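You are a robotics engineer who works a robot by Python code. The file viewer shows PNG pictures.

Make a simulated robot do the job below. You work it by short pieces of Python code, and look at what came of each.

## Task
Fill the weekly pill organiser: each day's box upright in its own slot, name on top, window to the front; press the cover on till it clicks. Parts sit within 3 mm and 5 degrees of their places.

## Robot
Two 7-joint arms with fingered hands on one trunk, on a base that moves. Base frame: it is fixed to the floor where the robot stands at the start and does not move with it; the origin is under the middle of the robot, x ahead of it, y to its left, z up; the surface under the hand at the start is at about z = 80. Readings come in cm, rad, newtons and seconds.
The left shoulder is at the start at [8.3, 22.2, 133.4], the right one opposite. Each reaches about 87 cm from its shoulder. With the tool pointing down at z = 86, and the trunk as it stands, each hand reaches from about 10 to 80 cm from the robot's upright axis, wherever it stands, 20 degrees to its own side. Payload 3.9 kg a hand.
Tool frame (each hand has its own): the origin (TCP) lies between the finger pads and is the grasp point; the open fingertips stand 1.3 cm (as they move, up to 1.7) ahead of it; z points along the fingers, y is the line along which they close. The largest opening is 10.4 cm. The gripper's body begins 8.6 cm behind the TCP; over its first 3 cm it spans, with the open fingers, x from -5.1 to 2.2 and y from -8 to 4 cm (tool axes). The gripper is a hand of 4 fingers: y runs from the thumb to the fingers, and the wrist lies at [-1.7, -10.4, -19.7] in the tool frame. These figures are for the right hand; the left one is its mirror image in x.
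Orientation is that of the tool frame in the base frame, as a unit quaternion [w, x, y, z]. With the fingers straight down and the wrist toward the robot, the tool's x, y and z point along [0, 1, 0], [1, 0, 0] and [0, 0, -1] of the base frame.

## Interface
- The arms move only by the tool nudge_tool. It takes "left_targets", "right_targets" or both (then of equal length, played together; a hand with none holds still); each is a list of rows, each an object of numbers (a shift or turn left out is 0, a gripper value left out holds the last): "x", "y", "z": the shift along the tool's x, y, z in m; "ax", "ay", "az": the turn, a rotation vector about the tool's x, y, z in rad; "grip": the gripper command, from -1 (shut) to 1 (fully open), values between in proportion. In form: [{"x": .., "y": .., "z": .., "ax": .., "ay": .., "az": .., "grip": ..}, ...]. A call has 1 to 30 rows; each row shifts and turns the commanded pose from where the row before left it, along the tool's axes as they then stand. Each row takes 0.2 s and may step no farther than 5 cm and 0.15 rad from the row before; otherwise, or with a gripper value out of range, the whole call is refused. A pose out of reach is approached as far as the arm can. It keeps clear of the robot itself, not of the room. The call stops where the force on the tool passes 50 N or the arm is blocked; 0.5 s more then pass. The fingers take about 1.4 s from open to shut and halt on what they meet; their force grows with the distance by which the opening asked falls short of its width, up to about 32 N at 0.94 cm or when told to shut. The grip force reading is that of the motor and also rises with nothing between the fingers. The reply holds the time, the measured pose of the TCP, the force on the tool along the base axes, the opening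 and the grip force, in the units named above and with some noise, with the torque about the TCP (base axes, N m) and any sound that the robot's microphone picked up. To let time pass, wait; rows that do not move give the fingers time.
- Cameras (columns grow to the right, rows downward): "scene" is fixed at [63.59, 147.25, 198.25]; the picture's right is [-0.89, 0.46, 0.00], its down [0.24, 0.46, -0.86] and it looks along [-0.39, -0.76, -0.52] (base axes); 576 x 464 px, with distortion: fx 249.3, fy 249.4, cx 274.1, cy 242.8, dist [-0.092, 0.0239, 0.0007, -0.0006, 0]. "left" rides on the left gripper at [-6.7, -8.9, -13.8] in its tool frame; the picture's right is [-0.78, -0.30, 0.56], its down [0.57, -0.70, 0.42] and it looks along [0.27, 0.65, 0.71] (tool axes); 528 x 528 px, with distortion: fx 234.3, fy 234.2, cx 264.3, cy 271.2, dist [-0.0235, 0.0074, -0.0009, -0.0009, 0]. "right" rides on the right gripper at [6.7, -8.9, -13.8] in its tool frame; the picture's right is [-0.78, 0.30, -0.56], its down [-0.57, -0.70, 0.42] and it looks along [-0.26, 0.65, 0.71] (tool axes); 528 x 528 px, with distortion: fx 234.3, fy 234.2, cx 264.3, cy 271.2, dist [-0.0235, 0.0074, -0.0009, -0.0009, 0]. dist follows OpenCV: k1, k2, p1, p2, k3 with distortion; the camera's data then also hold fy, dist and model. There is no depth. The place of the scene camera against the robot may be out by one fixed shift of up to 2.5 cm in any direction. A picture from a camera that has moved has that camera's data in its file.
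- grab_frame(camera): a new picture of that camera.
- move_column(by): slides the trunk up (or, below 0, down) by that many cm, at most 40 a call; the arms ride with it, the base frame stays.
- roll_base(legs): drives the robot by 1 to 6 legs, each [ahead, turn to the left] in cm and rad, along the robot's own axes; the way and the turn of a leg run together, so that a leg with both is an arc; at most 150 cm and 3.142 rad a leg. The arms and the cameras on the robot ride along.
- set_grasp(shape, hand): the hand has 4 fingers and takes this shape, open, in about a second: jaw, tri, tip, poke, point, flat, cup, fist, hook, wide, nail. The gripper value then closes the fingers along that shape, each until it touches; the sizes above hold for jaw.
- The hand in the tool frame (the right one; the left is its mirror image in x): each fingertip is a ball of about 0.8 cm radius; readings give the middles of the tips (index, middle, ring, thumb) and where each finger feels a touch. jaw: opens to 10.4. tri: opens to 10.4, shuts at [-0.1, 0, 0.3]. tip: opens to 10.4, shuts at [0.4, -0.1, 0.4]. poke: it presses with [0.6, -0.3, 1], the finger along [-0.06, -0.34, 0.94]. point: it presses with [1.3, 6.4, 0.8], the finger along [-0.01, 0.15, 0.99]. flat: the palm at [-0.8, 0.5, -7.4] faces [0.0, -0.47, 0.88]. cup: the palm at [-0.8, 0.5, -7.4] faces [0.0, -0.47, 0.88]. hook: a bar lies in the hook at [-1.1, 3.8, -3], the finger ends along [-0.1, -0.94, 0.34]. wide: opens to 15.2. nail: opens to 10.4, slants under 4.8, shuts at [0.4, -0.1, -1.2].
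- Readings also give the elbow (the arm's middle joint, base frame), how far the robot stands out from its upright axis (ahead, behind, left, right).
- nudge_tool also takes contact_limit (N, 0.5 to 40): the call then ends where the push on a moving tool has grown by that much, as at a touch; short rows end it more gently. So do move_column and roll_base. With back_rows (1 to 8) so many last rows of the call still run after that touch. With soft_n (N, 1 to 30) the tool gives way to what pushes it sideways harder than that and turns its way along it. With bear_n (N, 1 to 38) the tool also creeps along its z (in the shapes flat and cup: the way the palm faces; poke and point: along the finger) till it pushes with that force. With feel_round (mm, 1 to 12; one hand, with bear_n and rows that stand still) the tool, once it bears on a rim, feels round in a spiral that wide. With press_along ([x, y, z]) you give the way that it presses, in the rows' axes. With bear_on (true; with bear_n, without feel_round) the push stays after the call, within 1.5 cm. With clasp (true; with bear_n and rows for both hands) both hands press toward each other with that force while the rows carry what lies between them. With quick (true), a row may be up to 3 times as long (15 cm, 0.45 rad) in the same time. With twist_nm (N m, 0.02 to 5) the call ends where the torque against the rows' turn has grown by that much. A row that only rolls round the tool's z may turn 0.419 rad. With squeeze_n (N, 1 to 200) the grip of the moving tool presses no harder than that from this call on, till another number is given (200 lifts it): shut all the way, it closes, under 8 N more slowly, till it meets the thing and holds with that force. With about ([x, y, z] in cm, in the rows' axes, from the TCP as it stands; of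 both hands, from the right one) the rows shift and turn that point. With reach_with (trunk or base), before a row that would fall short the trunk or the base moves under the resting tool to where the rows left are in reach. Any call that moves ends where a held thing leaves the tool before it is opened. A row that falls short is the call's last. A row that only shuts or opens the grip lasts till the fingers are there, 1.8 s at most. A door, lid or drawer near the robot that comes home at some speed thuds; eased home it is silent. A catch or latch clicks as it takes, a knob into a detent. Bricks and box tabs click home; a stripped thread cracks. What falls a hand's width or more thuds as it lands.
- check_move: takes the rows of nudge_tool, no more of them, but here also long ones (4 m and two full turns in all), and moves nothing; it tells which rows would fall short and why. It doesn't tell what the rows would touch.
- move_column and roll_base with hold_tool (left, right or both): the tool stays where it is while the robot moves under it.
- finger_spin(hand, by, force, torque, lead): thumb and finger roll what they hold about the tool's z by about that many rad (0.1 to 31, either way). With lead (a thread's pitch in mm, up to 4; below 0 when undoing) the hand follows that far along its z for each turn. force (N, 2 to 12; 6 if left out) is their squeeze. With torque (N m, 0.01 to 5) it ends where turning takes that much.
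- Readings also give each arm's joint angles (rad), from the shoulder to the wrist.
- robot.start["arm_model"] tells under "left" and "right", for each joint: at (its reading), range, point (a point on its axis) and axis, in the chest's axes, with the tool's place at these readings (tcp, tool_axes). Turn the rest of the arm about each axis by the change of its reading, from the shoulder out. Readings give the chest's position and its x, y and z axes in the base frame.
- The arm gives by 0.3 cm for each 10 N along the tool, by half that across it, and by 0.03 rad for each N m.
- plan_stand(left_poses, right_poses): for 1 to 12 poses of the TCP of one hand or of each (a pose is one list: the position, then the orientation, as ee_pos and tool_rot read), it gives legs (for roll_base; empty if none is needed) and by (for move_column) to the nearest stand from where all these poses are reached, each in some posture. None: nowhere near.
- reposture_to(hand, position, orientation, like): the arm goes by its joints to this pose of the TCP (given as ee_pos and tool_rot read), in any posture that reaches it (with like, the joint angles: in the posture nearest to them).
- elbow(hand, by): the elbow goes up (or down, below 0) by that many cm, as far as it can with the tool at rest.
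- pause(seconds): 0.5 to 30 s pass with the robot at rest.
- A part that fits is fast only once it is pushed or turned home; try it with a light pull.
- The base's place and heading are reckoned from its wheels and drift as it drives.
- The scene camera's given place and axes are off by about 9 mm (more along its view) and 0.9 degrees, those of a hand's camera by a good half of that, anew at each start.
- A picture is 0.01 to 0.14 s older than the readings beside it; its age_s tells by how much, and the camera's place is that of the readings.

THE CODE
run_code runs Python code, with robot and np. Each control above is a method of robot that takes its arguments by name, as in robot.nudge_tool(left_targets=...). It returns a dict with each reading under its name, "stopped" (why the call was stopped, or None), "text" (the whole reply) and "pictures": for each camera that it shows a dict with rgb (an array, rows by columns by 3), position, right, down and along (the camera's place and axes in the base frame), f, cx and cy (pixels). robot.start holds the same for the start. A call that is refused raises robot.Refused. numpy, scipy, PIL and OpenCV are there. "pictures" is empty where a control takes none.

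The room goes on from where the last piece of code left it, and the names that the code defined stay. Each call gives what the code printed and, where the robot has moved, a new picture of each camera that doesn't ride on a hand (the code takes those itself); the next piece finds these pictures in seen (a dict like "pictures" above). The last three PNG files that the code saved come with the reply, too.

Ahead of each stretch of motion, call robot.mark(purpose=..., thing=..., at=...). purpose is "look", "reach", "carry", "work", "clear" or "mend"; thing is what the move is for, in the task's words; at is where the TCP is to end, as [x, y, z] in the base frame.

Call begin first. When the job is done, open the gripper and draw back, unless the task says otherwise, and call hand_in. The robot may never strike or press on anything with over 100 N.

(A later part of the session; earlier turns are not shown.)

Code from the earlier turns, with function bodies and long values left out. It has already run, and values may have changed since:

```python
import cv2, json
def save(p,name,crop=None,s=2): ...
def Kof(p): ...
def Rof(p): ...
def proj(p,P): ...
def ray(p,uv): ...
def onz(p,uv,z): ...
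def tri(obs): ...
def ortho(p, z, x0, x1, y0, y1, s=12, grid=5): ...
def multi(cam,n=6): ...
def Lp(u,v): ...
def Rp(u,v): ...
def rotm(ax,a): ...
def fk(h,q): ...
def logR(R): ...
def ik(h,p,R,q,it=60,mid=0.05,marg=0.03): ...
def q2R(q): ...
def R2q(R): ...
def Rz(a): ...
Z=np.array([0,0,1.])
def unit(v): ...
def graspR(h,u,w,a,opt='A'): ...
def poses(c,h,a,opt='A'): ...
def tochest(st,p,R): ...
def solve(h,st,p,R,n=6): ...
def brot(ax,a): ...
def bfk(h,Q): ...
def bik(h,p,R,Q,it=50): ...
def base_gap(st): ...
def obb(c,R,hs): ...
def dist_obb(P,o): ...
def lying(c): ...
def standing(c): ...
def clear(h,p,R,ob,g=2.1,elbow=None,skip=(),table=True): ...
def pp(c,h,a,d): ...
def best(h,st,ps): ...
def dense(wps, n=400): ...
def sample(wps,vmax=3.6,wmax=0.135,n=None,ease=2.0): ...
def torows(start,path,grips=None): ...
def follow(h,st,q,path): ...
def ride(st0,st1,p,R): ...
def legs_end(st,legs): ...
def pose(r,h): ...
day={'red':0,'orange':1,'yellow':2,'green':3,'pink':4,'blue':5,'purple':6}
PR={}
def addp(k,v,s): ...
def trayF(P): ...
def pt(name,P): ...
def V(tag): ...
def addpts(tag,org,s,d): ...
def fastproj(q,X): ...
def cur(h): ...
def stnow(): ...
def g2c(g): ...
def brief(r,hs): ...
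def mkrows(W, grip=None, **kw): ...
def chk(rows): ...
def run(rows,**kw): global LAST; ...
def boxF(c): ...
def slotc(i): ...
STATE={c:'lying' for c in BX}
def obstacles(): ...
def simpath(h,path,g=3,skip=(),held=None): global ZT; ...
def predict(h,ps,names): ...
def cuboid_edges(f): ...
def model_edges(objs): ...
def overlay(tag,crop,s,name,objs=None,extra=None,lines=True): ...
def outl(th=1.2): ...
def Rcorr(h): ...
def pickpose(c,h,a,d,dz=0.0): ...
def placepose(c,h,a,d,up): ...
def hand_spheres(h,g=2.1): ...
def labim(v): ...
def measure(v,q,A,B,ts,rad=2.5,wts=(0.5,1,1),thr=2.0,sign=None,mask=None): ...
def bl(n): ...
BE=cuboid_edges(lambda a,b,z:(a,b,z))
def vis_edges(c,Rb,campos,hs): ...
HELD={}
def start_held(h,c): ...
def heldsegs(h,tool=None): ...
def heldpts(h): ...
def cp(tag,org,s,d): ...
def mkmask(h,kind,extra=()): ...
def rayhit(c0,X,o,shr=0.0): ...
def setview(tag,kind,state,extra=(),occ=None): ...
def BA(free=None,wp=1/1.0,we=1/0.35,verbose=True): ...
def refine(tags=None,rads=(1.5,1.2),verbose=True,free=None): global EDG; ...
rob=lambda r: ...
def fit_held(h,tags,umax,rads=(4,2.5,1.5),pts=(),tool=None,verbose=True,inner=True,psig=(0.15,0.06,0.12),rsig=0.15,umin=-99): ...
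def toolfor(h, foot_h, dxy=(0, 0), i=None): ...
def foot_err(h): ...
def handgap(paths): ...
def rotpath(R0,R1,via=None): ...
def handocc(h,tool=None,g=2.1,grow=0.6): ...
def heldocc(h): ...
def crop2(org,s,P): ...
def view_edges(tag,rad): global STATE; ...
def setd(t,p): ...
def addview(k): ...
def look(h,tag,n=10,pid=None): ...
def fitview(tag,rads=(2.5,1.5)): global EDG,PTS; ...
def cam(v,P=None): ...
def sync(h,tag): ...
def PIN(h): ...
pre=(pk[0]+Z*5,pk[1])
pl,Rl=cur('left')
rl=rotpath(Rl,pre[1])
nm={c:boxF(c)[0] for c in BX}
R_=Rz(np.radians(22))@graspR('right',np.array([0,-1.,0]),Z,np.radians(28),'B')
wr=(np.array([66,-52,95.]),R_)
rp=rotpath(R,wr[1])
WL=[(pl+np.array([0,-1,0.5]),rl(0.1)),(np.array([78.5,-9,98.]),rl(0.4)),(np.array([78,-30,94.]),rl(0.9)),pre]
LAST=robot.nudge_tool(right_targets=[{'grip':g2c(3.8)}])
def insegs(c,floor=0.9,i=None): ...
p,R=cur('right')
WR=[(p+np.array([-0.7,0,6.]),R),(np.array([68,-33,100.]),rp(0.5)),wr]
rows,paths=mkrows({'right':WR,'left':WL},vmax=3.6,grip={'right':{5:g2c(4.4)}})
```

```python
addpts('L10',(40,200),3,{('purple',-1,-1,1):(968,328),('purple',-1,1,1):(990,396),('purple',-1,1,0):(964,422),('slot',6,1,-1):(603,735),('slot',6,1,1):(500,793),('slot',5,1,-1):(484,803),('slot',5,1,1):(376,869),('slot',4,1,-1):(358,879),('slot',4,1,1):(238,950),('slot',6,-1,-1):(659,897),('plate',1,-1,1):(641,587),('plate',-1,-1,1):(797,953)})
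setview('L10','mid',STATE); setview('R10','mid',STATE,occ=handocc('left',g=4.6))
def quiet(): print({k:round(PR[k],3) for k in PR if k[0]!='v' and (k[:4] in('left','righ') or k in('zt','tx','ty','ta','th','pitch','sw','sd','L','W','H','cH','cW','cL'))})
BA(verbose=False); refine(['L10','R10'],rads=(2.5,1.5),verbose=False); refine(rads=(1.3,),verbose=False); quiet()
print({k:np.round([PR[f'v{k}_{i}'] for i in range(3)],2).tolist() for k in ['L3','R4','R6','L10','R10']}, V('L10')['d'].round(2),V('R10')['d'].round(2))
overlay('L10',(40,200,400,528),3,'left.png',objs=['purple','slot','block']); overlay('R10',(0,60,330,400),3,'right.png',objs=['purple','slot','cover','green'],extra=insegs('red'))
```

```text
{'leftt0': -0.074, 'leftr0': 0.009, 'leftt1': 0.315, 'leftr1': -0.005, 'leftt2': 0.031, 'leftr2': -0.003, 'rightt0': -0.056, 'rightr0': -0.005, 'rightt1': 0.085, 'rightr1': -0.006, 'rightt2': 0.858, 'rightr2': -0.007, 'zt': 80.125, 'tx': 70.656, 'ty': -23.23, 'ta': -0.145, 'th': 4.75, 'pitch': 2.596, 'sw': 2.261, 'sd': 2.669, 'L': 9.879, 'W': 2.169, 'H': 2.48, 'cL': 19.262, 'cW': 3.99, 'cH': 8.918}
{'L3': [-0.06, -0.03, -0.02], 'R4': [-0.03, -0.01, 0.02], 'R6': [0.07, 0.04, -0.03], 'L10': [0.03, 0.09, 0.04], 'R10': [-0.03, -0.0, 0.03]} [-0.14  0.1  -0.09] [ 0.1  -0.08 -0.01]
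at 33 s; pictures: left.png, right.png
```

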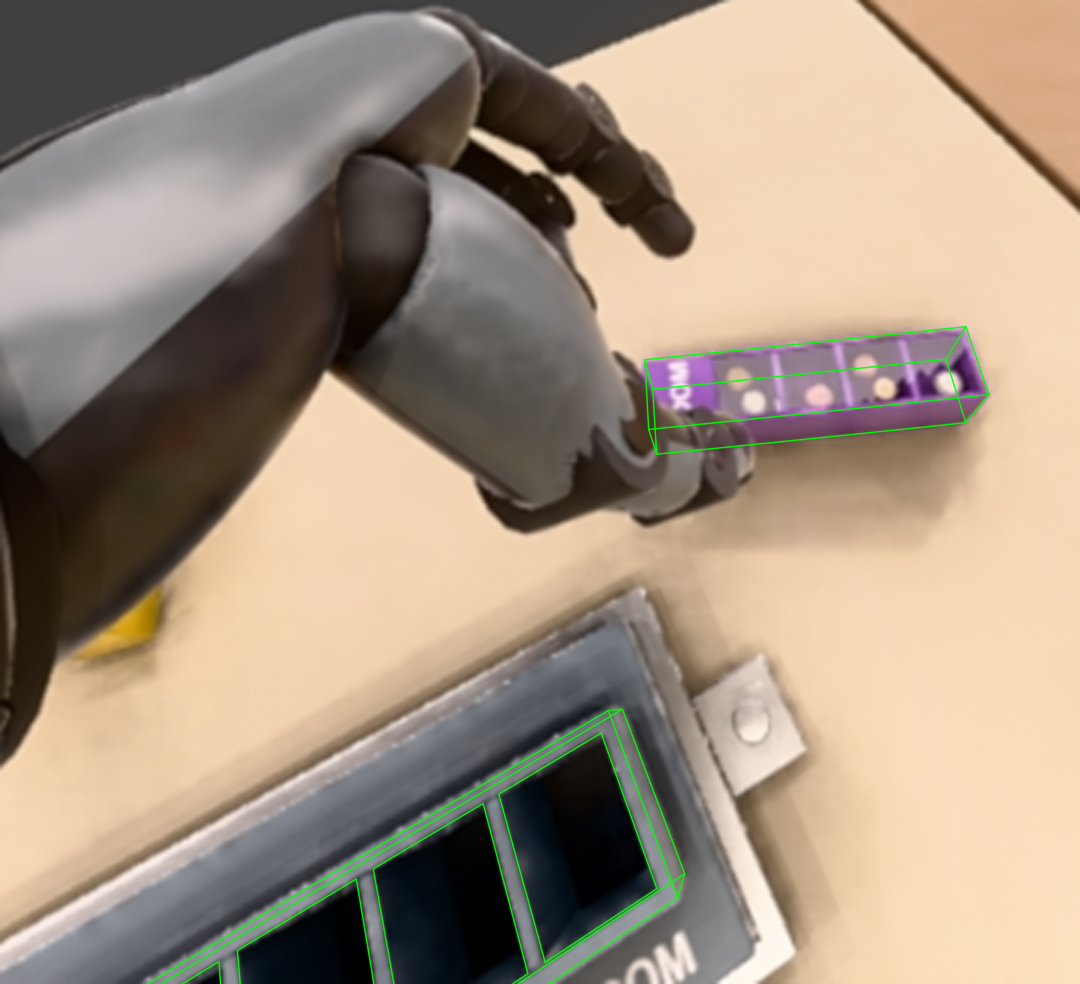

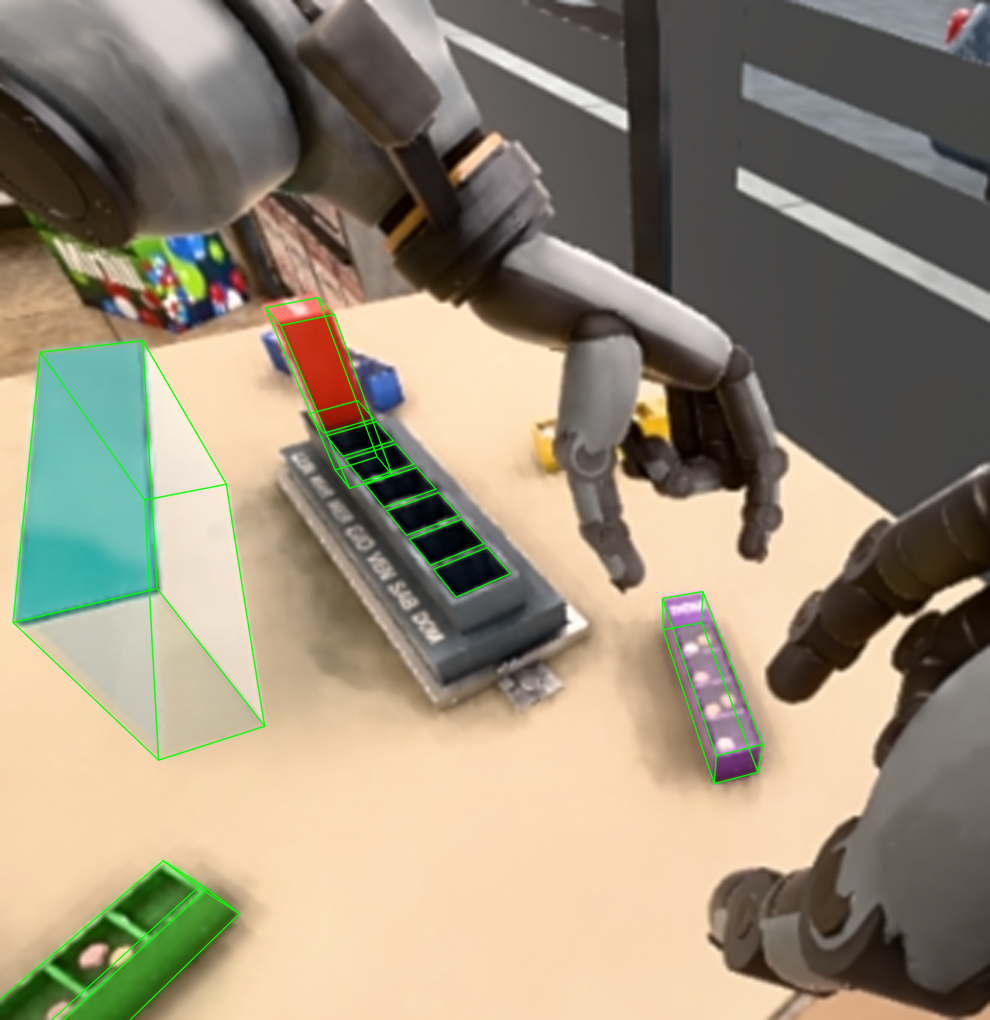

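```python
def pick(h,c,a,d,tag,otag=None,opid=None,dz=0.0):
    global LAST
    pk=pickpose(c,h,a,d,dz)
    rows,paths=mkrows({h:[(pk[0]+Z*2.5,pk[1]),pk]},vmax=2.0,wmax=0.08); simpath(h,paths[h],4.4,(c,))
    robot.mark(purpose='reach',thing=NAME[c],at=pk[0].round(1).tolist())
    run(rows,contact_limit=6)
    if LAST['stopped']: return False
    LAST=robot.nudge_tool(**{h+'_targets':[{'grip':-1}]},squeeze_n=12); brief(LAST,[h])
    look(h,tag); st=dict(STATE); st[c]='held'; m,u=boxF(c)
    setview(tag,'shut',st,occ=[obb(m,Rz(PR[c+'a']),np.array([PR['L'],PR['W'],PR['H']])/2+0.7)]); 
    try: fitview(tag)
    except Exception as e: print('no view fit',e)
    sync(h,tag); start_held(h,c); V(tag)['hmask']=mkmask(h,'shut'); tags=[tag]
    if otag: look(OTHER[h],otag,pid=opid)
    return True
OTHER={'left':'right','right':'left'}
NAME={'red':'LUN box (red)','orange':'MAR box (orange)','yellow':'MER box (yellow)','green':'GIO box (green)','pink':'VEN box (pink)','blue':'SAB box (blue)','purple':'DOM box (purple)'}
sync('left','L10')
if pick('left','purple',30,1.4,'L11','R11','R10'):
    fit_held('left',['L11'],2.0,rads=(6,4,2.5,1.5)); Hd=HELD['left']; print((cur('left')[1]@Hd['R']).round(3))
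    overlay('L11',(200,220,440,400),5,'left.png',objs=[],extra=heldsegs('left')); overlay('R11',(150,160,300,340),6,'right.png',objs=[],extra=heldsegs('left'),lines=False)
```

```text
left sim worst margin (np.float64(0.29), 2, 4) err 0.01 q [ 1.1 -0.1 -1.2  0.5  0.9 -0.5  1.1] elbow [ 48.  -1. 111.] clear ((1.7, 'plinth', 5), 4)
t 35.4 stopped: None
  left pos [76.93, -38.13, 81.22] F [0.1, 0.1, -0.4] gap 4.63 gf 0.1 tips [-0.93, 3.02, 0.38] [-0.01, -3.19, 0.26] q [1.11, -0.12, -1.23, 0.49, 0.94, -0.5, 1.09] elb [48.6, -1.6, 110.97]
  > left joints allow a turn about the tool's z of: [0.175, -0.175]
t 37.3 stopped: None
  left pos [76.92, -38.11, 81.23] F [0.1, 0.2, -0.6] gap 1.86 gf 11.9 tips [-0.76, 1.3, 0.42] [0.1, -1.91, 0.2] q [1.11, -0.12, -1.23, 0.49, 0.93, -0.5, 1.09] elb [48.6, -1.6, 110.97]
  > left_mean force: [0.08, 0.1, 0.0]
  > left_touch: [[-0.63, 0.75, 0.36], -, -, [-0.08, -1.28, 0.28]]
  > right_mean force: [0.05, -0.01, 0.13]
  > left joints allow a turn about the tool's z of: [0.175, -0.175]
L11 edges 81 view corr [ 0.014  0.027  0.045  0.001 -0.     0.   ]
fit [('L11', 12, 0.02), ('L11', 40, -0.2), ('L11', 7, 0.05), ('L11', 37, 0.01), ('L11', 42, -0.29)] 
 dx [ 0.29 -0.15  0.19] drot deg [-2.8 -0.3 -3.9] pin [ 3.43  0.14 -0.25] pin0 [ 3.74  0.   -0.06]
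[[ 0.566 -0.823 -0.044]
 [ 0.824  0.566  0.021]
 [ 0.007 -0.049  0.999]]
at 37 s; pictures: scene, left.png, right.png
```

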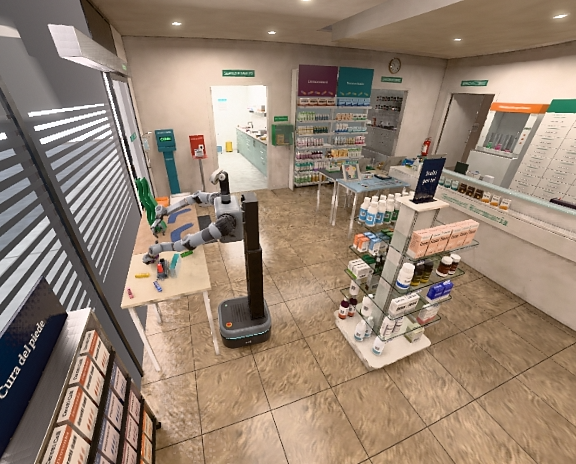

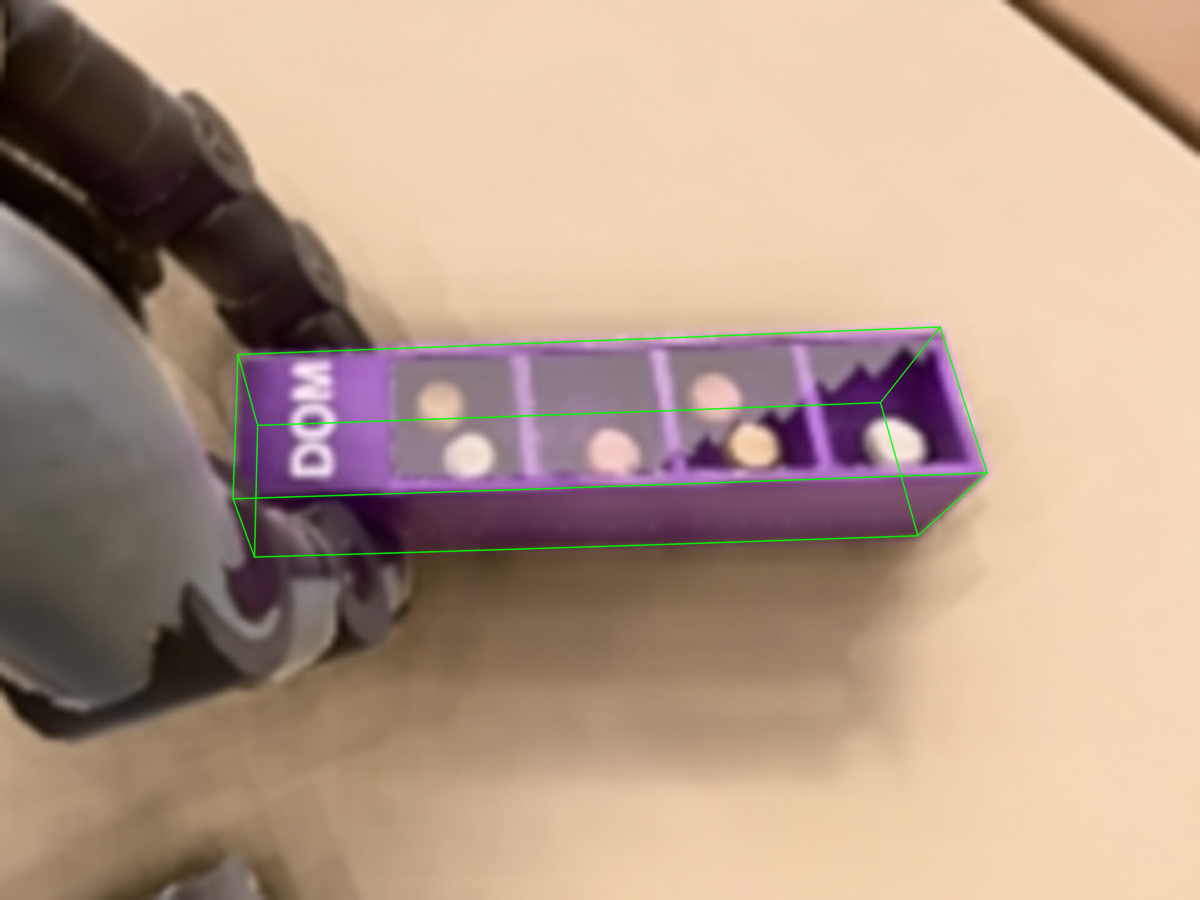

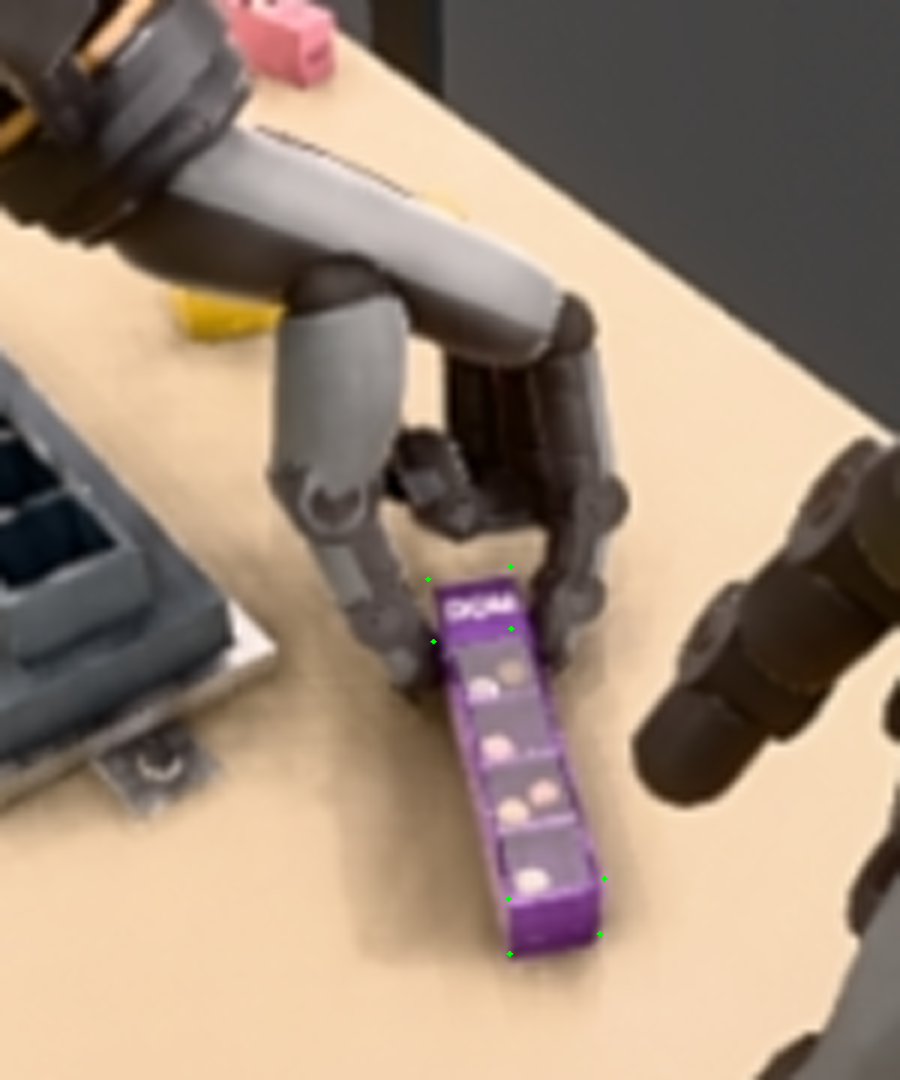

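```python
V('R11')['hmask']=mkmask('right','mid')
fit_held('left',['L11','R11'],9,rads=(2,1.5),psig=(.3,.1,.2)); Hd=HELD['left']; print((cur('left')[1]@Hd['R']).round(3),cur('left')[0]+cur('left')[1]@Hd['c'])
def plan_carry(h,foot_h,mid=None,via=None,lift=6,lift_xy=(0,0),over=2.5,f0=0.0):
    p0,R0=cur(h); tg=toolfor(h,foot_h); rp=rotpath(R0,tg[1],via)
    mid=np.r_[(p0[:2]+tg[0][:2])/2,tg[0][2]+over] if mid is None else np.array(mid,float)
    W=[(p0+np.r_[lift_xy,lift],rp(f0)),(mid,rp(0.5)),(tg[0]+Z*over,rp(0.97)),tg]
    rows,paths=mkrows({h:W},vmax=3.8,wmax=0.146); simpath(h,paths[h],2,held=heldpts(h)); handgap(paths)
    print('low',[round(float((p+heldpts(h)@R.T)[:,2].min()),1) for p,R in paths[h]])
    ob=obstacles(); print('dist',[round(min(float(dist_obb(p+heldpts(h)@R.T,o).min()) for o in ob.values()),1) for p,R in paths[h]])
    return rows,paths,chk(rows),tg
rows,paths,ok,tg=plan_carry('left',1.0,mid=(73,-33,96.5))
```

```text
fit [('L11', 12, -0.08), ('L11', 42, -0.22), ('L11', 7, 0.04), ('L11', 36, -0.15), ('L11', 6, -0.2), ('L11', 54, -0.93), ('R11', 6, -0.5), ('R11', 6, 0.07), ('R11', 21, -0.0), ('R11', 3, 0.49), ('R11', 21, 0.03), ('R11', 5, 0.01), ('R11', 4, 0.05)] 
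 dx [-0.06 -0.13 -0.25] drot deg [ 0.9  1.3 -0.8] pin [3.49 0.27 0.  ] pin0 [ 3.74  0.   -0.06]
[[ 0.578 -0.816 -0.018]
 [ 0.816  0.577  0.031]
 [-0.015 -0.033  0.999]] [ 74.73994659 -41.43224677  81.35836709]
left sim worst margin (np.float64(0.34), 2, 0) err 0.01 q [ 0.7  0.4 -1.3  1.6 -0.7 -0.7  0.6] elbow [ 48.  17. 104.] clear ((2.8, 'plinth', 5), 0) held (1.0, 'tray', 16)
hand gap 6.0 at 3
low [80.9, 83.5, 87.3, 89.3, 89.8, 90.0, 89.9, 89.7, 89.4, 88.9, 88.6, 88.3, 88.2, 88.2, 88.3, 86.7, 85.9]
dist [5.0, 5.1, 6.8, 8.2, 8.4, 8.3, 7.9, 7.2, 6.0, 4.9, 4.0, 3.5, 3.3, 3.3, 3.4, 1.9, 1.0]
CHECK 17 rows: every row is in reach
at 37 s; pictures: scene
```

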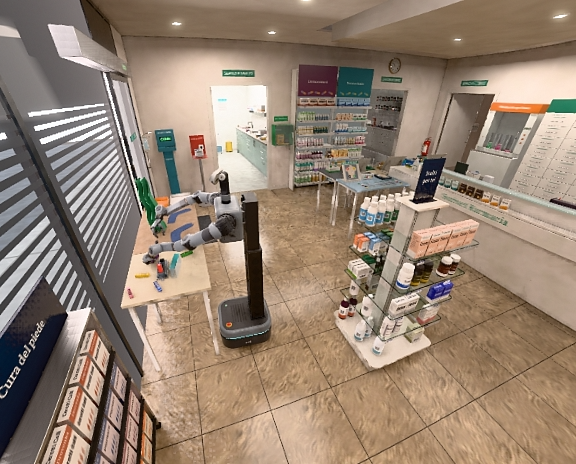

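```python
robot.mark(purpose='carry',thing='DOM box (purple) to its slot',at=tg[0].round(1).tolist())
run(rows)
look('left','L12'); look('right','R12',pid='R10')
def box_crop(tag,h,pad=45):
    q=cam(V(tag)); p,R=cur(h); uv=fastproj(q,p+heldpts(h)@R.T); a=np.clip(uv.min(0)-pad,0,528).astype(int); b=np.clip(uv.max(0)+pad,0,528).astype(int)
    return (int(a[0]),int(a[1]),int(b[0]),int(b[1])),int(max(2,min(9,1150//max(b-a))))
def show_held(h,tags,lines=False,objs=['slot']):
    for t in tags:
        c,s=box_crop(t,h); print(t,'crop',c,s); overlay(t,c,s,V(t)['h']+'.png',objs=objs,extra=heldsegs(h),lines=lines)
sync('left','L12'); foot_err('left'); show_held('left',['L12','R12'])
```

```text
t 41.1 stopped: None
  left pos [69.63, -31.06, 94.69] F [-0.5, -0.2, 0.1] gap 1.66 gf 11.6 tips [-0.76, 1.3, 0.42] [-0.1, -1.91, 0.33] q [1.18, 0.53, -1.74, 1.62, -0.56, -0.88, 1.1] elb [55.83, 14.6, 115.1]
  > left_touch: [[-0.66, 0.77, 0.41], -, -, [-0.24, -1.21, 0.33]]
  > left joints allow a turn about the tool's z of: [1.222, -1.92]
foot-slot (tray axes) [ 0.01 -0.01  0.86] tilt deg [ 0.4  0.2 -0.2]
L12 crop (201, 239, 441, 375) 4
R12 crop (74, 125, 212, 298) 6
at 41 s; pictures: scene, left.png, right.png
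```

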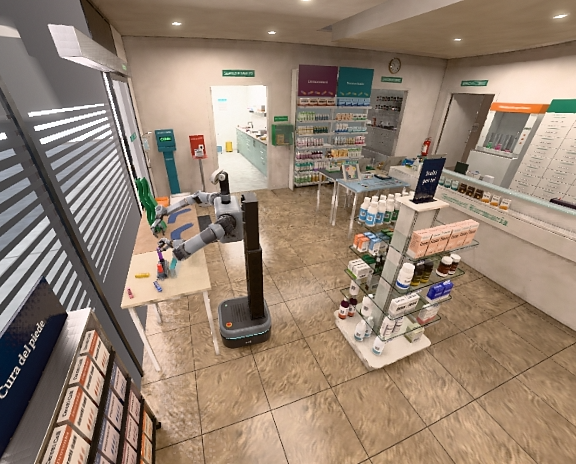

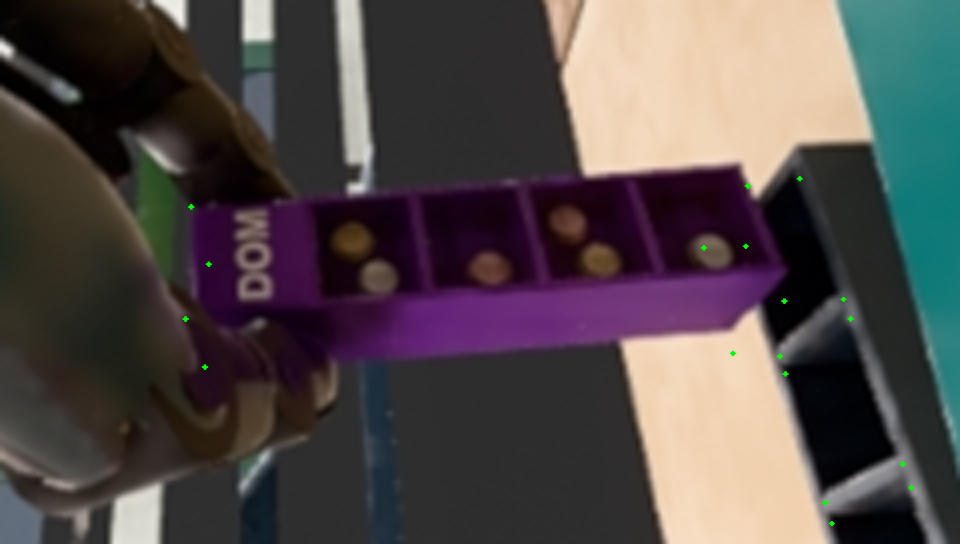

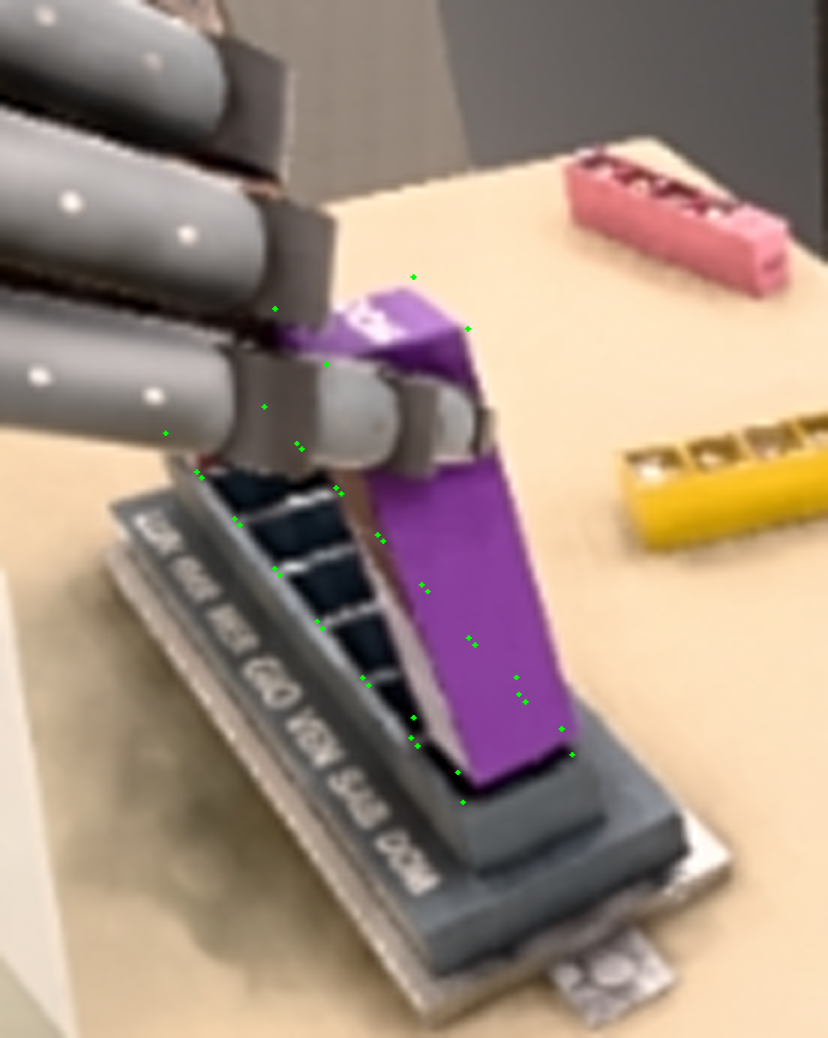

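```python
setview('L12','shut',STATE,occ=heldocc('left')); 
addpts('L12',(201,239),4,{('block',-1,-1,1):(800,146),('slot',6,-1,1):(840,294),('slot',5,-1,-1):(847,313),('slot',5,-1,1):(899,458),('slot',5,1,-1):(784,364),('slot',5,1,1):(822,496)})
V('L12')['occ']=[obb(o[0],o[1],o[2]+0.5) for o in heldocc('left')]
BA(free=[f'vL12_{i}' for i in range(6)],verbose=False); refine(['L12'],rads=(2,1.3),verbose=False); quiet()
print({k:np.round([PR[f'v{k}_{i}'] for i in range(3)],2).tolist() for k in ['L10','R10','L12']}, V('L12')['d'].round(2))
sync('left','L12'); T=np.array(LAST['left_fingertips']); HELD['left']['pinT']=(T[0]+T[3])/2
pts=cp('L12',(201,239),4,{(-1,-1,1):(738,165),(-1,1,1):(787,270),(-1,1,0):(733,327)})+cp('R12',(74,125),6,{(-1,-1,0):(579,733),(-1,-1,1):(475,786),(1,-1,0):(465,326),(1,1,0):(408,286)})
V('L12')['hmask']=mkmask('left','shut'); V('R12')['hmask']=mkmask('right','mid',[crop2((74,125),6,[(-400,0),(290,0),(340,330),(400,365),(500,400),(500,460),(350,490),(-400,420)])])
fit_held('left',['L12','R12'],99,rads=(0,2,1.5),pts=pts,psig=(.3,.15,.2)); foot_err('left'); show_held('left',['L12','R12'],True)
```

```text
{'leftt0': -0.045, 'leftr0': 0.008, 'leftt1': 0.353, 'leftr1': -0.005, 'leftt2': -0.019, 'leftr2': -0.003, 'rightt0': -0.028, 'rightr0': -0.005, 'rightt1': 0.093, 'rightr1': -0.006, 'rightt2': 0.829, 'rightr2': -0.007, 'zt': 80.126, 'tx': 70.607, 'ty': -23.234, 'ta': -0.144, 'th': 4.756, 'pitch': 2.597, 'sw': 2.265, 'sd': 2.668, 'L': 9.889, 'W': 2.173, 'H': 2.484, 'cL': 19.092, 'cW': 3.993, 'cH': 8.922}
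{'L10': [0.04, 0.07, 0.04], 'R10': [-0.05, 0.01, 0.03], 'L12': [0.06, 0.05, -0.02]} [-0.17  0.22 -0.01]
fit [('L12', 11, -0.08), ('L12', 42, -0.01), ('L12', 7, -1.17), ('L12', 37, -0.17), ('L12', 7, -0.92), ('L12', 20, 0.23), ('R12', 21, -0.18), ('R12', 4, -0.07), ('R12', 21, -0.64), ('R12', 7, -0.74), ('R12', 4, -0.03), ('R12', 17, -0.0), ('R12', 2, 0.09), ('R12', 3, 0.25)] 
 dx [-0.17  0.07  0.1 ] drot deg [ 3.2 -0.9  3.8] pin [ 3.53  0.16 -0.1 ] pin0 [ 3.74  0.   -0.06]
foot-slot (tray axes) [ 0.16 -0.42  0.68] tilt deg [-3.3 -0.6  3. ]
L12 crop (204, 233, 441, 376) 4
R12 crop (73, 126, 214, 300) 6
at 41 s; pictures: left.png, right.png
```

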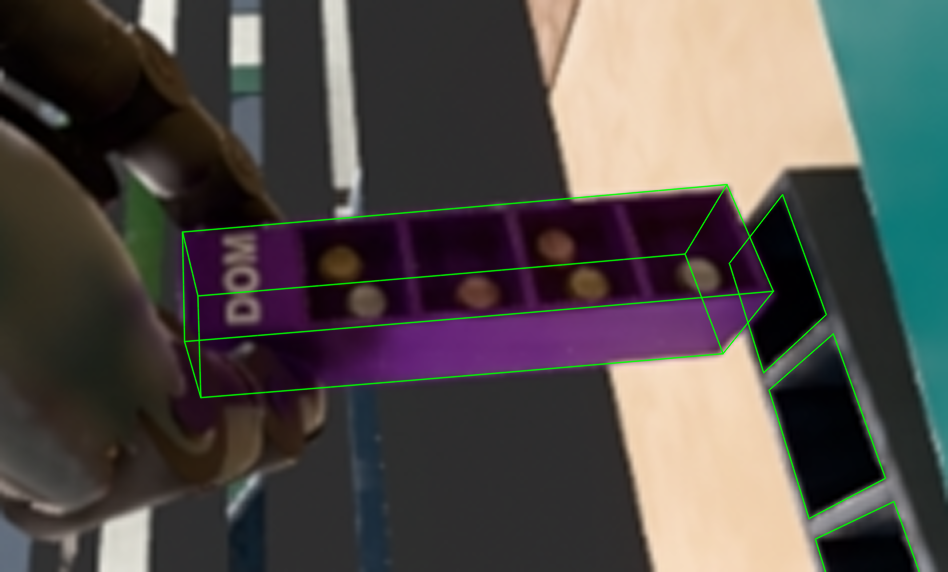

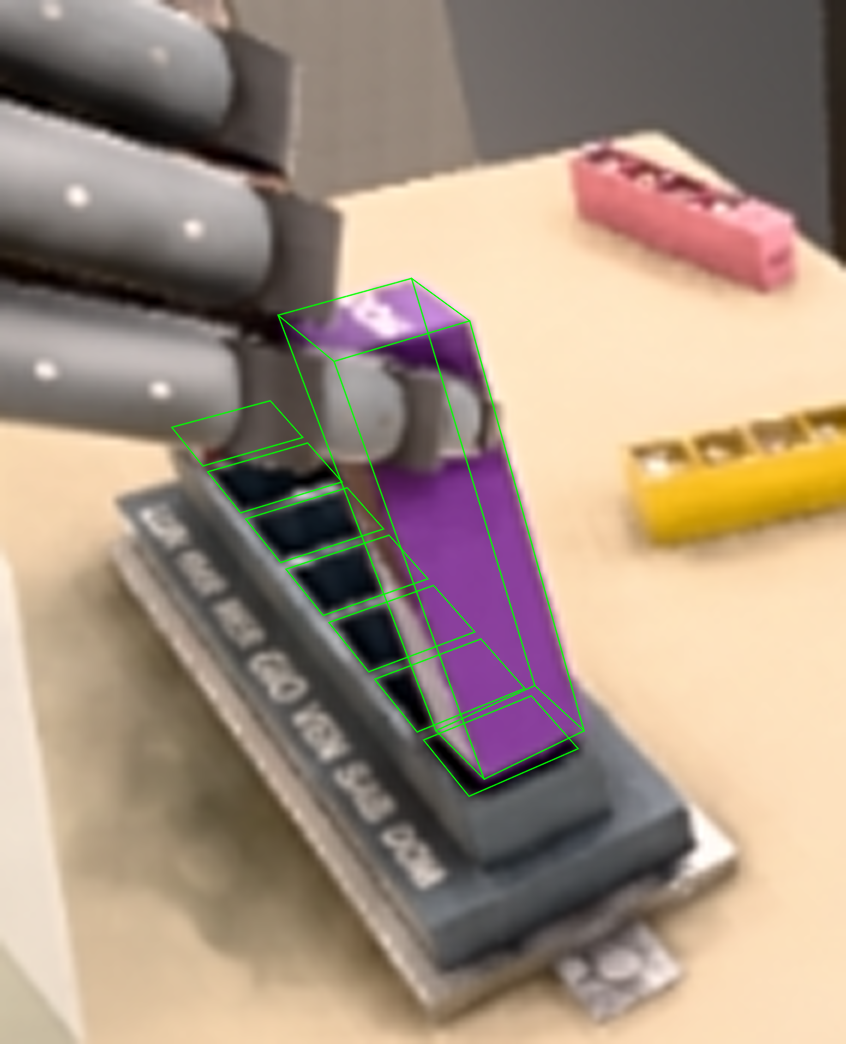

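```python
CNT=[12]
def assess(h,opid,opoly=(),rads=(2.5,1.5),show=True,pts=(),ownrads=(2.5,1.5),useother=True):
    CNT[0]+=1; n=CNT[0]; a=h[0].upper()+str(n); b=OTHER[h][0].upper()+str(n)
    look(h,a); look(OTHER[h],b,pid=opid); sync(h,a)
    setview(a,'shut',STATE,occ=[obb(o[0],o[1],o[2]+0.3) for o in heldocc(h)])
    try: fitview(a,ownrads)
    except Exception as e: print('no view fit',e)
    sync(h,a); T=np.array(LAST[h+'_fingertips']); HELD[h]['pinT']=(T[0]+T[3])/2
    V(a)['hmask']=mkmask(h,'shut'); m=mkmask(OTHER[h],'mid',opoly).astype(np.uint8)
    q=cam(V(b)); p,R=cur(h); S=hand_spheres(h,2.0); ch=[(0,1),(1,2),(2,3),(8,9),(9,10),(10,3),(11,12),(12,13),(13,14),(10,17),(4,5),(5,6),(6,7)]
    cw=p+R@HELD[h]['c']; dbox=np.linalg.norm(cw+R@HELD[h]['R'][:,0]*3.5-q['position'])
    for i,j in ch:
        for f in np.linspace(0,1,6):
            s_=S[i]*(1-f)+S[j]*f; X=p+R@s_[:3]; dd=(X-q['position'])@q['along']
            if dd>3 and not(i in(4,5) ): uv=fastproj(q,X[None])[0]; cv2.circle(m,(int(uv[0]),int(uv[1])),int((s_[3]+0.35)*234/dd),1,-1)
    V(b)['hmask']=m>0
    foot_err(h); fit_held(h,[a,b] if useother else [a],99,rads=rads,psig=(.3,.15,.2)); foot_err(h)
    if show: show_held(h,[a,b],True)
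    return a,b
tg=toolfor('left',0.3)
rows,paths=mkrows({'left':[tg]},vmax=0.6,wmax=0.03); run(rows,contact_limit=3)
assess('left','R10')
```

```text
t 42.5 stopped: None
  left pos [69.48, -31.03, 94.43] F [-0.4, -0.1, -0.4] gap 1.65 gf 12.3 tips [-0.76, 1.3, 0.42] [0.1, -1.93, 0.3] q [1.2, 0.55, -1.76, 1.63, -0.53, -0.82, 1.06] elb [56.02, 14.88, 115.68]
  > left_touch: [[-0.55, 0.88, 0.44], -, -, [-0.04, -1.35, 0.33]]
  > left joints allow a turn about the tool's z of: [1.222, -1.92]
L13 edges 149 view corr [-0.097  0.073  0.021  0.002  0.001  0.002]
foot-slot (tray axes) [-0.12 -0.08  0.42] tilt deg [-0.3  0.   0.3]
fit [('L13', 11, -0.42), ('L13', 31, -0.02), ('L13', 2, 0.2), ('L13', 37, -0.26), ('L13', 7, -0.79), ('L13', 48, 0.56), ('R13', 23, -0.05), ('R13', 4, 0.12), ('R13', 20, -0.44), ('R13', 7, -0.23), ('R13', 5, -0.05), ('R13', 1, -1.27), ('R13', 17, 0.11), ('R13', 6, -0.35), ('R13', 5, 0.03)] 
 dx [ 0.02  0.03 -0.07] drot deg [-0.3 -0.4 -1.1] pin [ 3.6   0.17 -0.06] pin0 [ 3.74  0.   -0.06]
foot-slot (tray axes) [0.01 0.1  0.44] tilt deg [ 0.8 -0.4 -0. ]
L13 crop (204, 236, 441, 377) 4
R13 crop (74, 129, 212, 300) 6
at 43 s; pictures: scene, left.png, right.png
```

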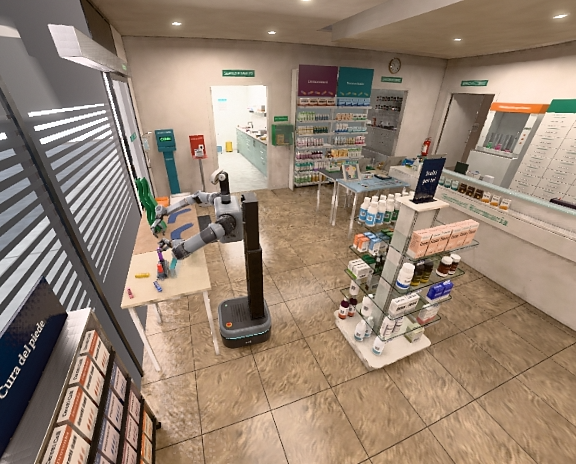

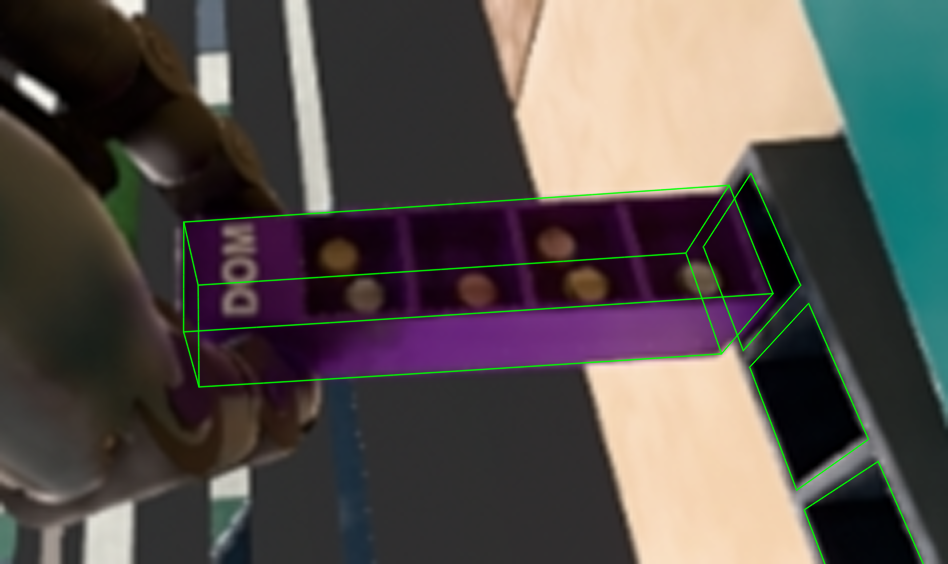

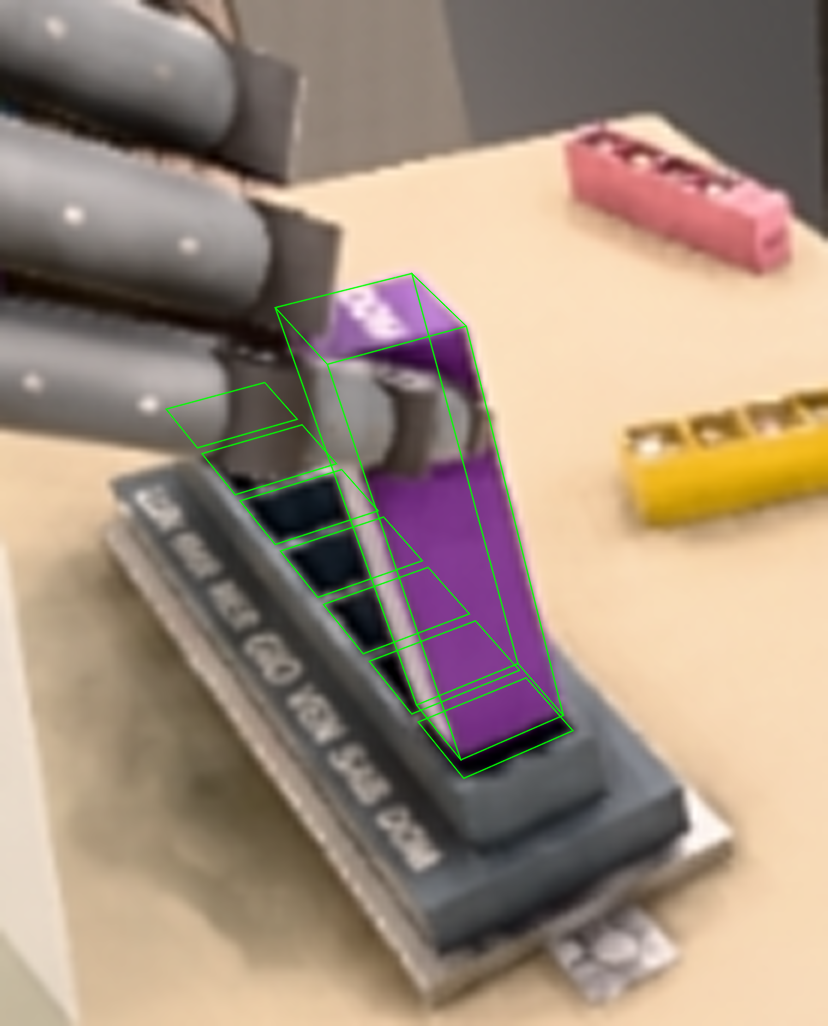

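```python
def foot_now(h):
    Hd=HELD[h]; p,R=cur(h); o,Rt=trayF(PR); Rw=R@Hd['R']; f=p+R@Hd['c']-Rw[:,0]*PR['L']/2
    return Rt.T@(f-slotc(day[Hd['name']]))
def insert(h,depth,extra=(0,0),lim=3):
    p,R=cur(h); o,Rt=trayF(PR); f=foot_now(h); sh=Rt@np.array([-f[0]+extra[0],-f[1]+extra[1],0]); tot=f[2]+depth
    dzs=[0.02,0.08,0.2,0.4,0.65,1.0]+list(np.arange(1.45,tot-0.3,0.5))+[tot-0.15,tot]; fs=[0.5]+[1]*30
    path=[(p+sh*ff-Z*dz,R) for ff,dz in zip(fs,dzs)]
    print('end clearance',clear(h,*path[-1],obstacles(),2.0))
    robot.mark(purpose='carry',thing=NAME[HELD[h]['name']]+' into its slot',at=path[-1][0].round(1).tolist())
    run({h+'_targets':torows((p,R),path)},contact_limit=lim); foot_err(h)
    CNT[0]+=1; n=CNT[0]; a=h[0].upper()+str(n); b=OTHER[h][0].upper()+str(n); look(h,a,4); look(OTHER[h],b,4,pid=OPID[0]); sync(h,a); show_held(h,[a,b])
OPID=['R10']
insert('left',2.7,(0,-0.02))
```

```text
end clearance [(1.3, 'cover', 24), (5.0, 'tray', 4), (7.2, 'plinth', 4)]
t 45.9 stopped: None
  left pos [69.35, -31.15, 91.26] F [0.3, -0.5, 0.3] gap 1.65 gf 12.3 tips [-0.76, 1.3, 0.42] [0.0, -1.91, 0.33] q [1.16, 0.5, -1.78, 1.54, -0.61, -0.8, 1.13] elb [55.54, 14.01, 114.28]
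  > left_touch: [[-0.67, 0.75, 0.53], -, -, [-0.16, -1.33, 0.27]]
  > left joints allow a turn about the tool's z of: [1.222, -1.92]
foot-slot (tray axes) [ 0.01 -0.12 -2.71] tilt deg [ 0.5 -0.4  0.1]
L14 crop (204, 236, 441, 377) 4
R14 crop (83, 153, 216, 315) 7
at 46 s; pictures: scene, left.png, right.png
```

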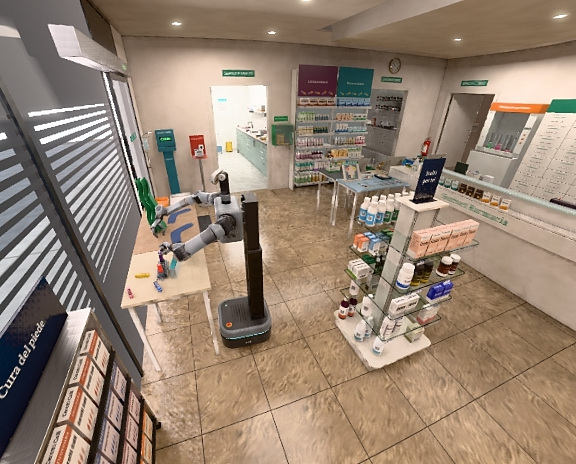

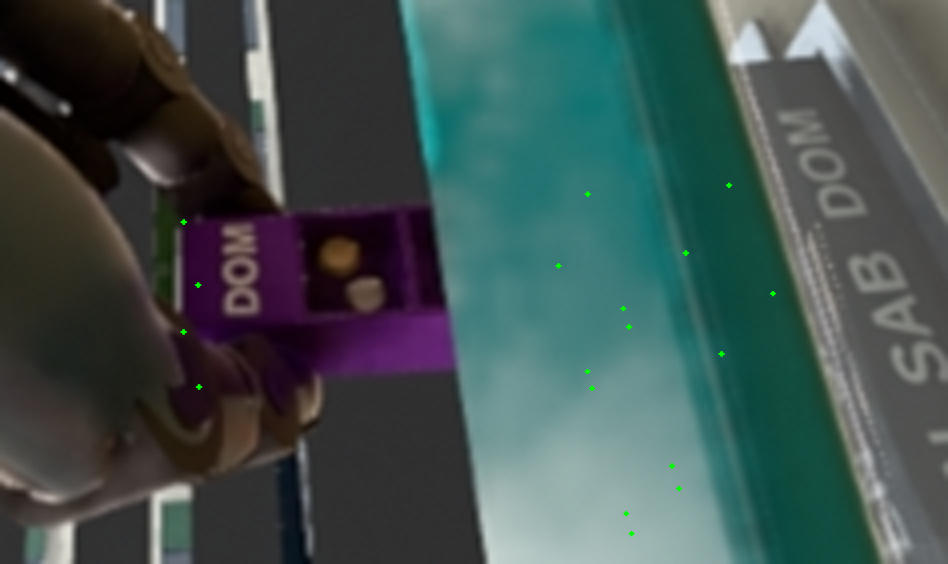

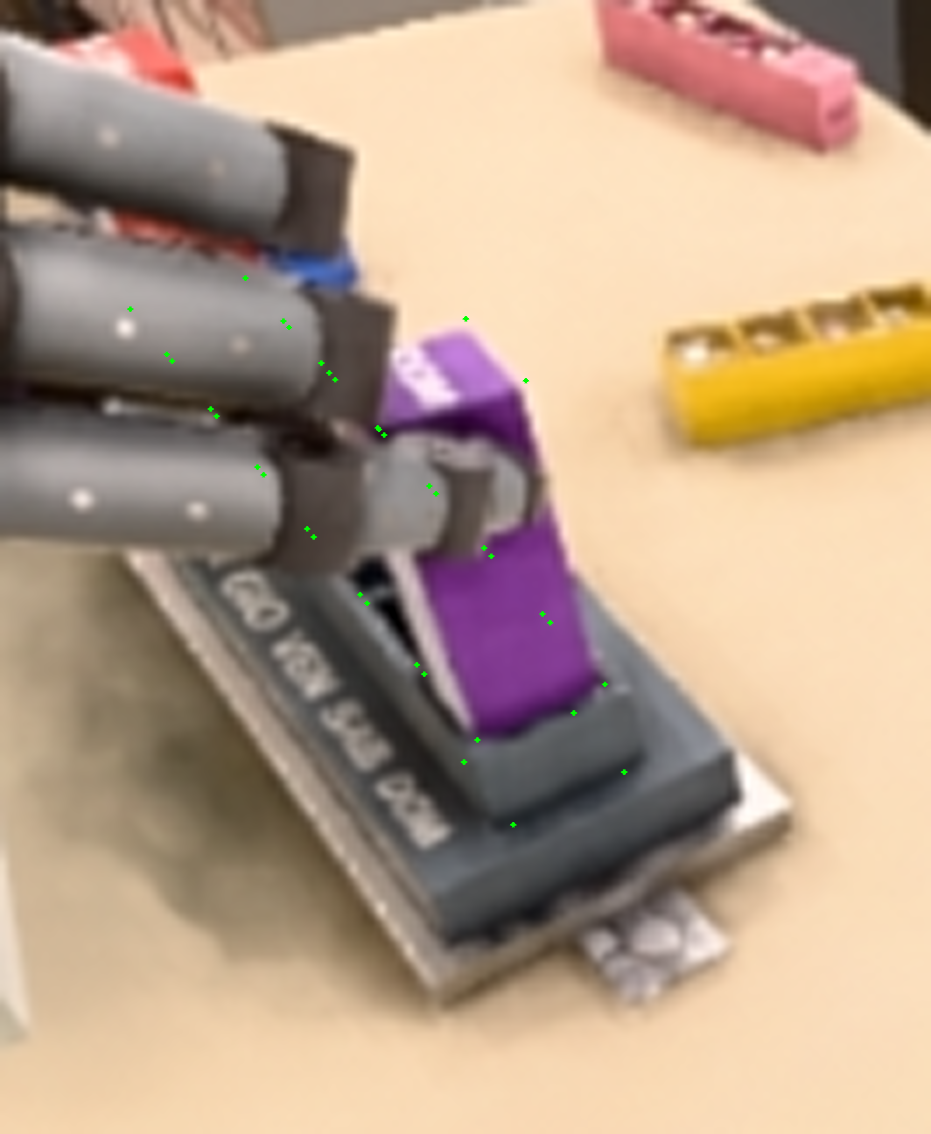

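```python
def release(h,gap=3.6):
    global LAST
    c=HELD[h]['name']; robot.mark(purpose='clear',thing=NAME[c],at=cur(h)[0].round(1).tolist())
    LAST=robot.nudge_tool(**{h+'_targets':[{'grip':g2c(gap)}]}); brief(LAST,[h]); STATE[c]='in'; HELD.pop(h)
pk=pickpose('blue','left',32,1.0); pre=(pk[0]+Z*4.5,pk[1])
p,R=cur('left'); rp=rotpath(R,pre[1])
WL=[(p+np.array([-0.5,0,4.5]),R),(np.array([72,-15,98.]),rp(0.5)),(np.array([75,-2,92.]),rp(0.95)),pre]
STATE['purple']='in'; keepH=HELD.pop('left')
rows,paths=mkrows({'left':WL},grip={'left':{4:g2c(4.4)}}); simpath('left',paths['left'],3.6,('purple',)); handgap(paths); ok=chk(rows); HELD['left']=keepH
ob=obstacles(); print([clear('left',*ps,ob,4)[0] for ps in paths['left']])
if ok:
    release('left'); look('right','R15',4,pid='R10'); overlay('R15',(60,130,230,330),5,'right.png',objs=[],extra=insegs('purple'),lines=False)
```

```text
left sim worst margin (np.float64(0.46), 4, 13) err 0.01 q [ 0.   0.4 -0.4  1.9  0.  -1.1  1.4] elbow [33. 24. 97.] clear ((1.7, 'cover', 24), 0)
hand gap 13.9 at 1
CHECK 22 rows: every row is in reach
[(0.6, 'purple', 4), (1.8, 'purple', 4), (4.2, 'purple', 4), (5.3, 'purple', 0), (5.9, 'purple', 0), (6.7, 'purple', 0), (5.6, 'red', 4), (4.8, 'red', 4), (4.3, 'red', 4), (4.3, 'red', 4), (4.3, 'red', 4), (4.5, 'red', 4), (4.9, 'red', 4), (5.4, 'red', 4), (6.0, 'red', 4), (6.7, 'red', 4), (7.7, 'red', 4), (8.4, 'cover', 4), (8.6, 'blue', 0), (5.4, 'blue', 0), (3.5, 'blue', 0), (2.8, 'blue', 4)]
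t 47.5 stopped: None
  left pos [69.36, -31.13, 91.28] F [0.7, 0.1, -0.8] gap 3.76 gf 0.2 tips [-0.93, 2.49, 0.4] [0.04, -2.78, 0.39] q [1.16, 0.5, -1.78, 1.54, -0.6, -0.8, 1.13] elb [55.54, 14.01, 114.28]
  > left_mean force: [0.2, -0.04, -0.11]
  > right_mean force: [0.18, -0.05, -0.04]
  > left joints allow a turn about the tool's z of: [1.222, -1.92]
at 48 s; pictures: scene, right.png
```

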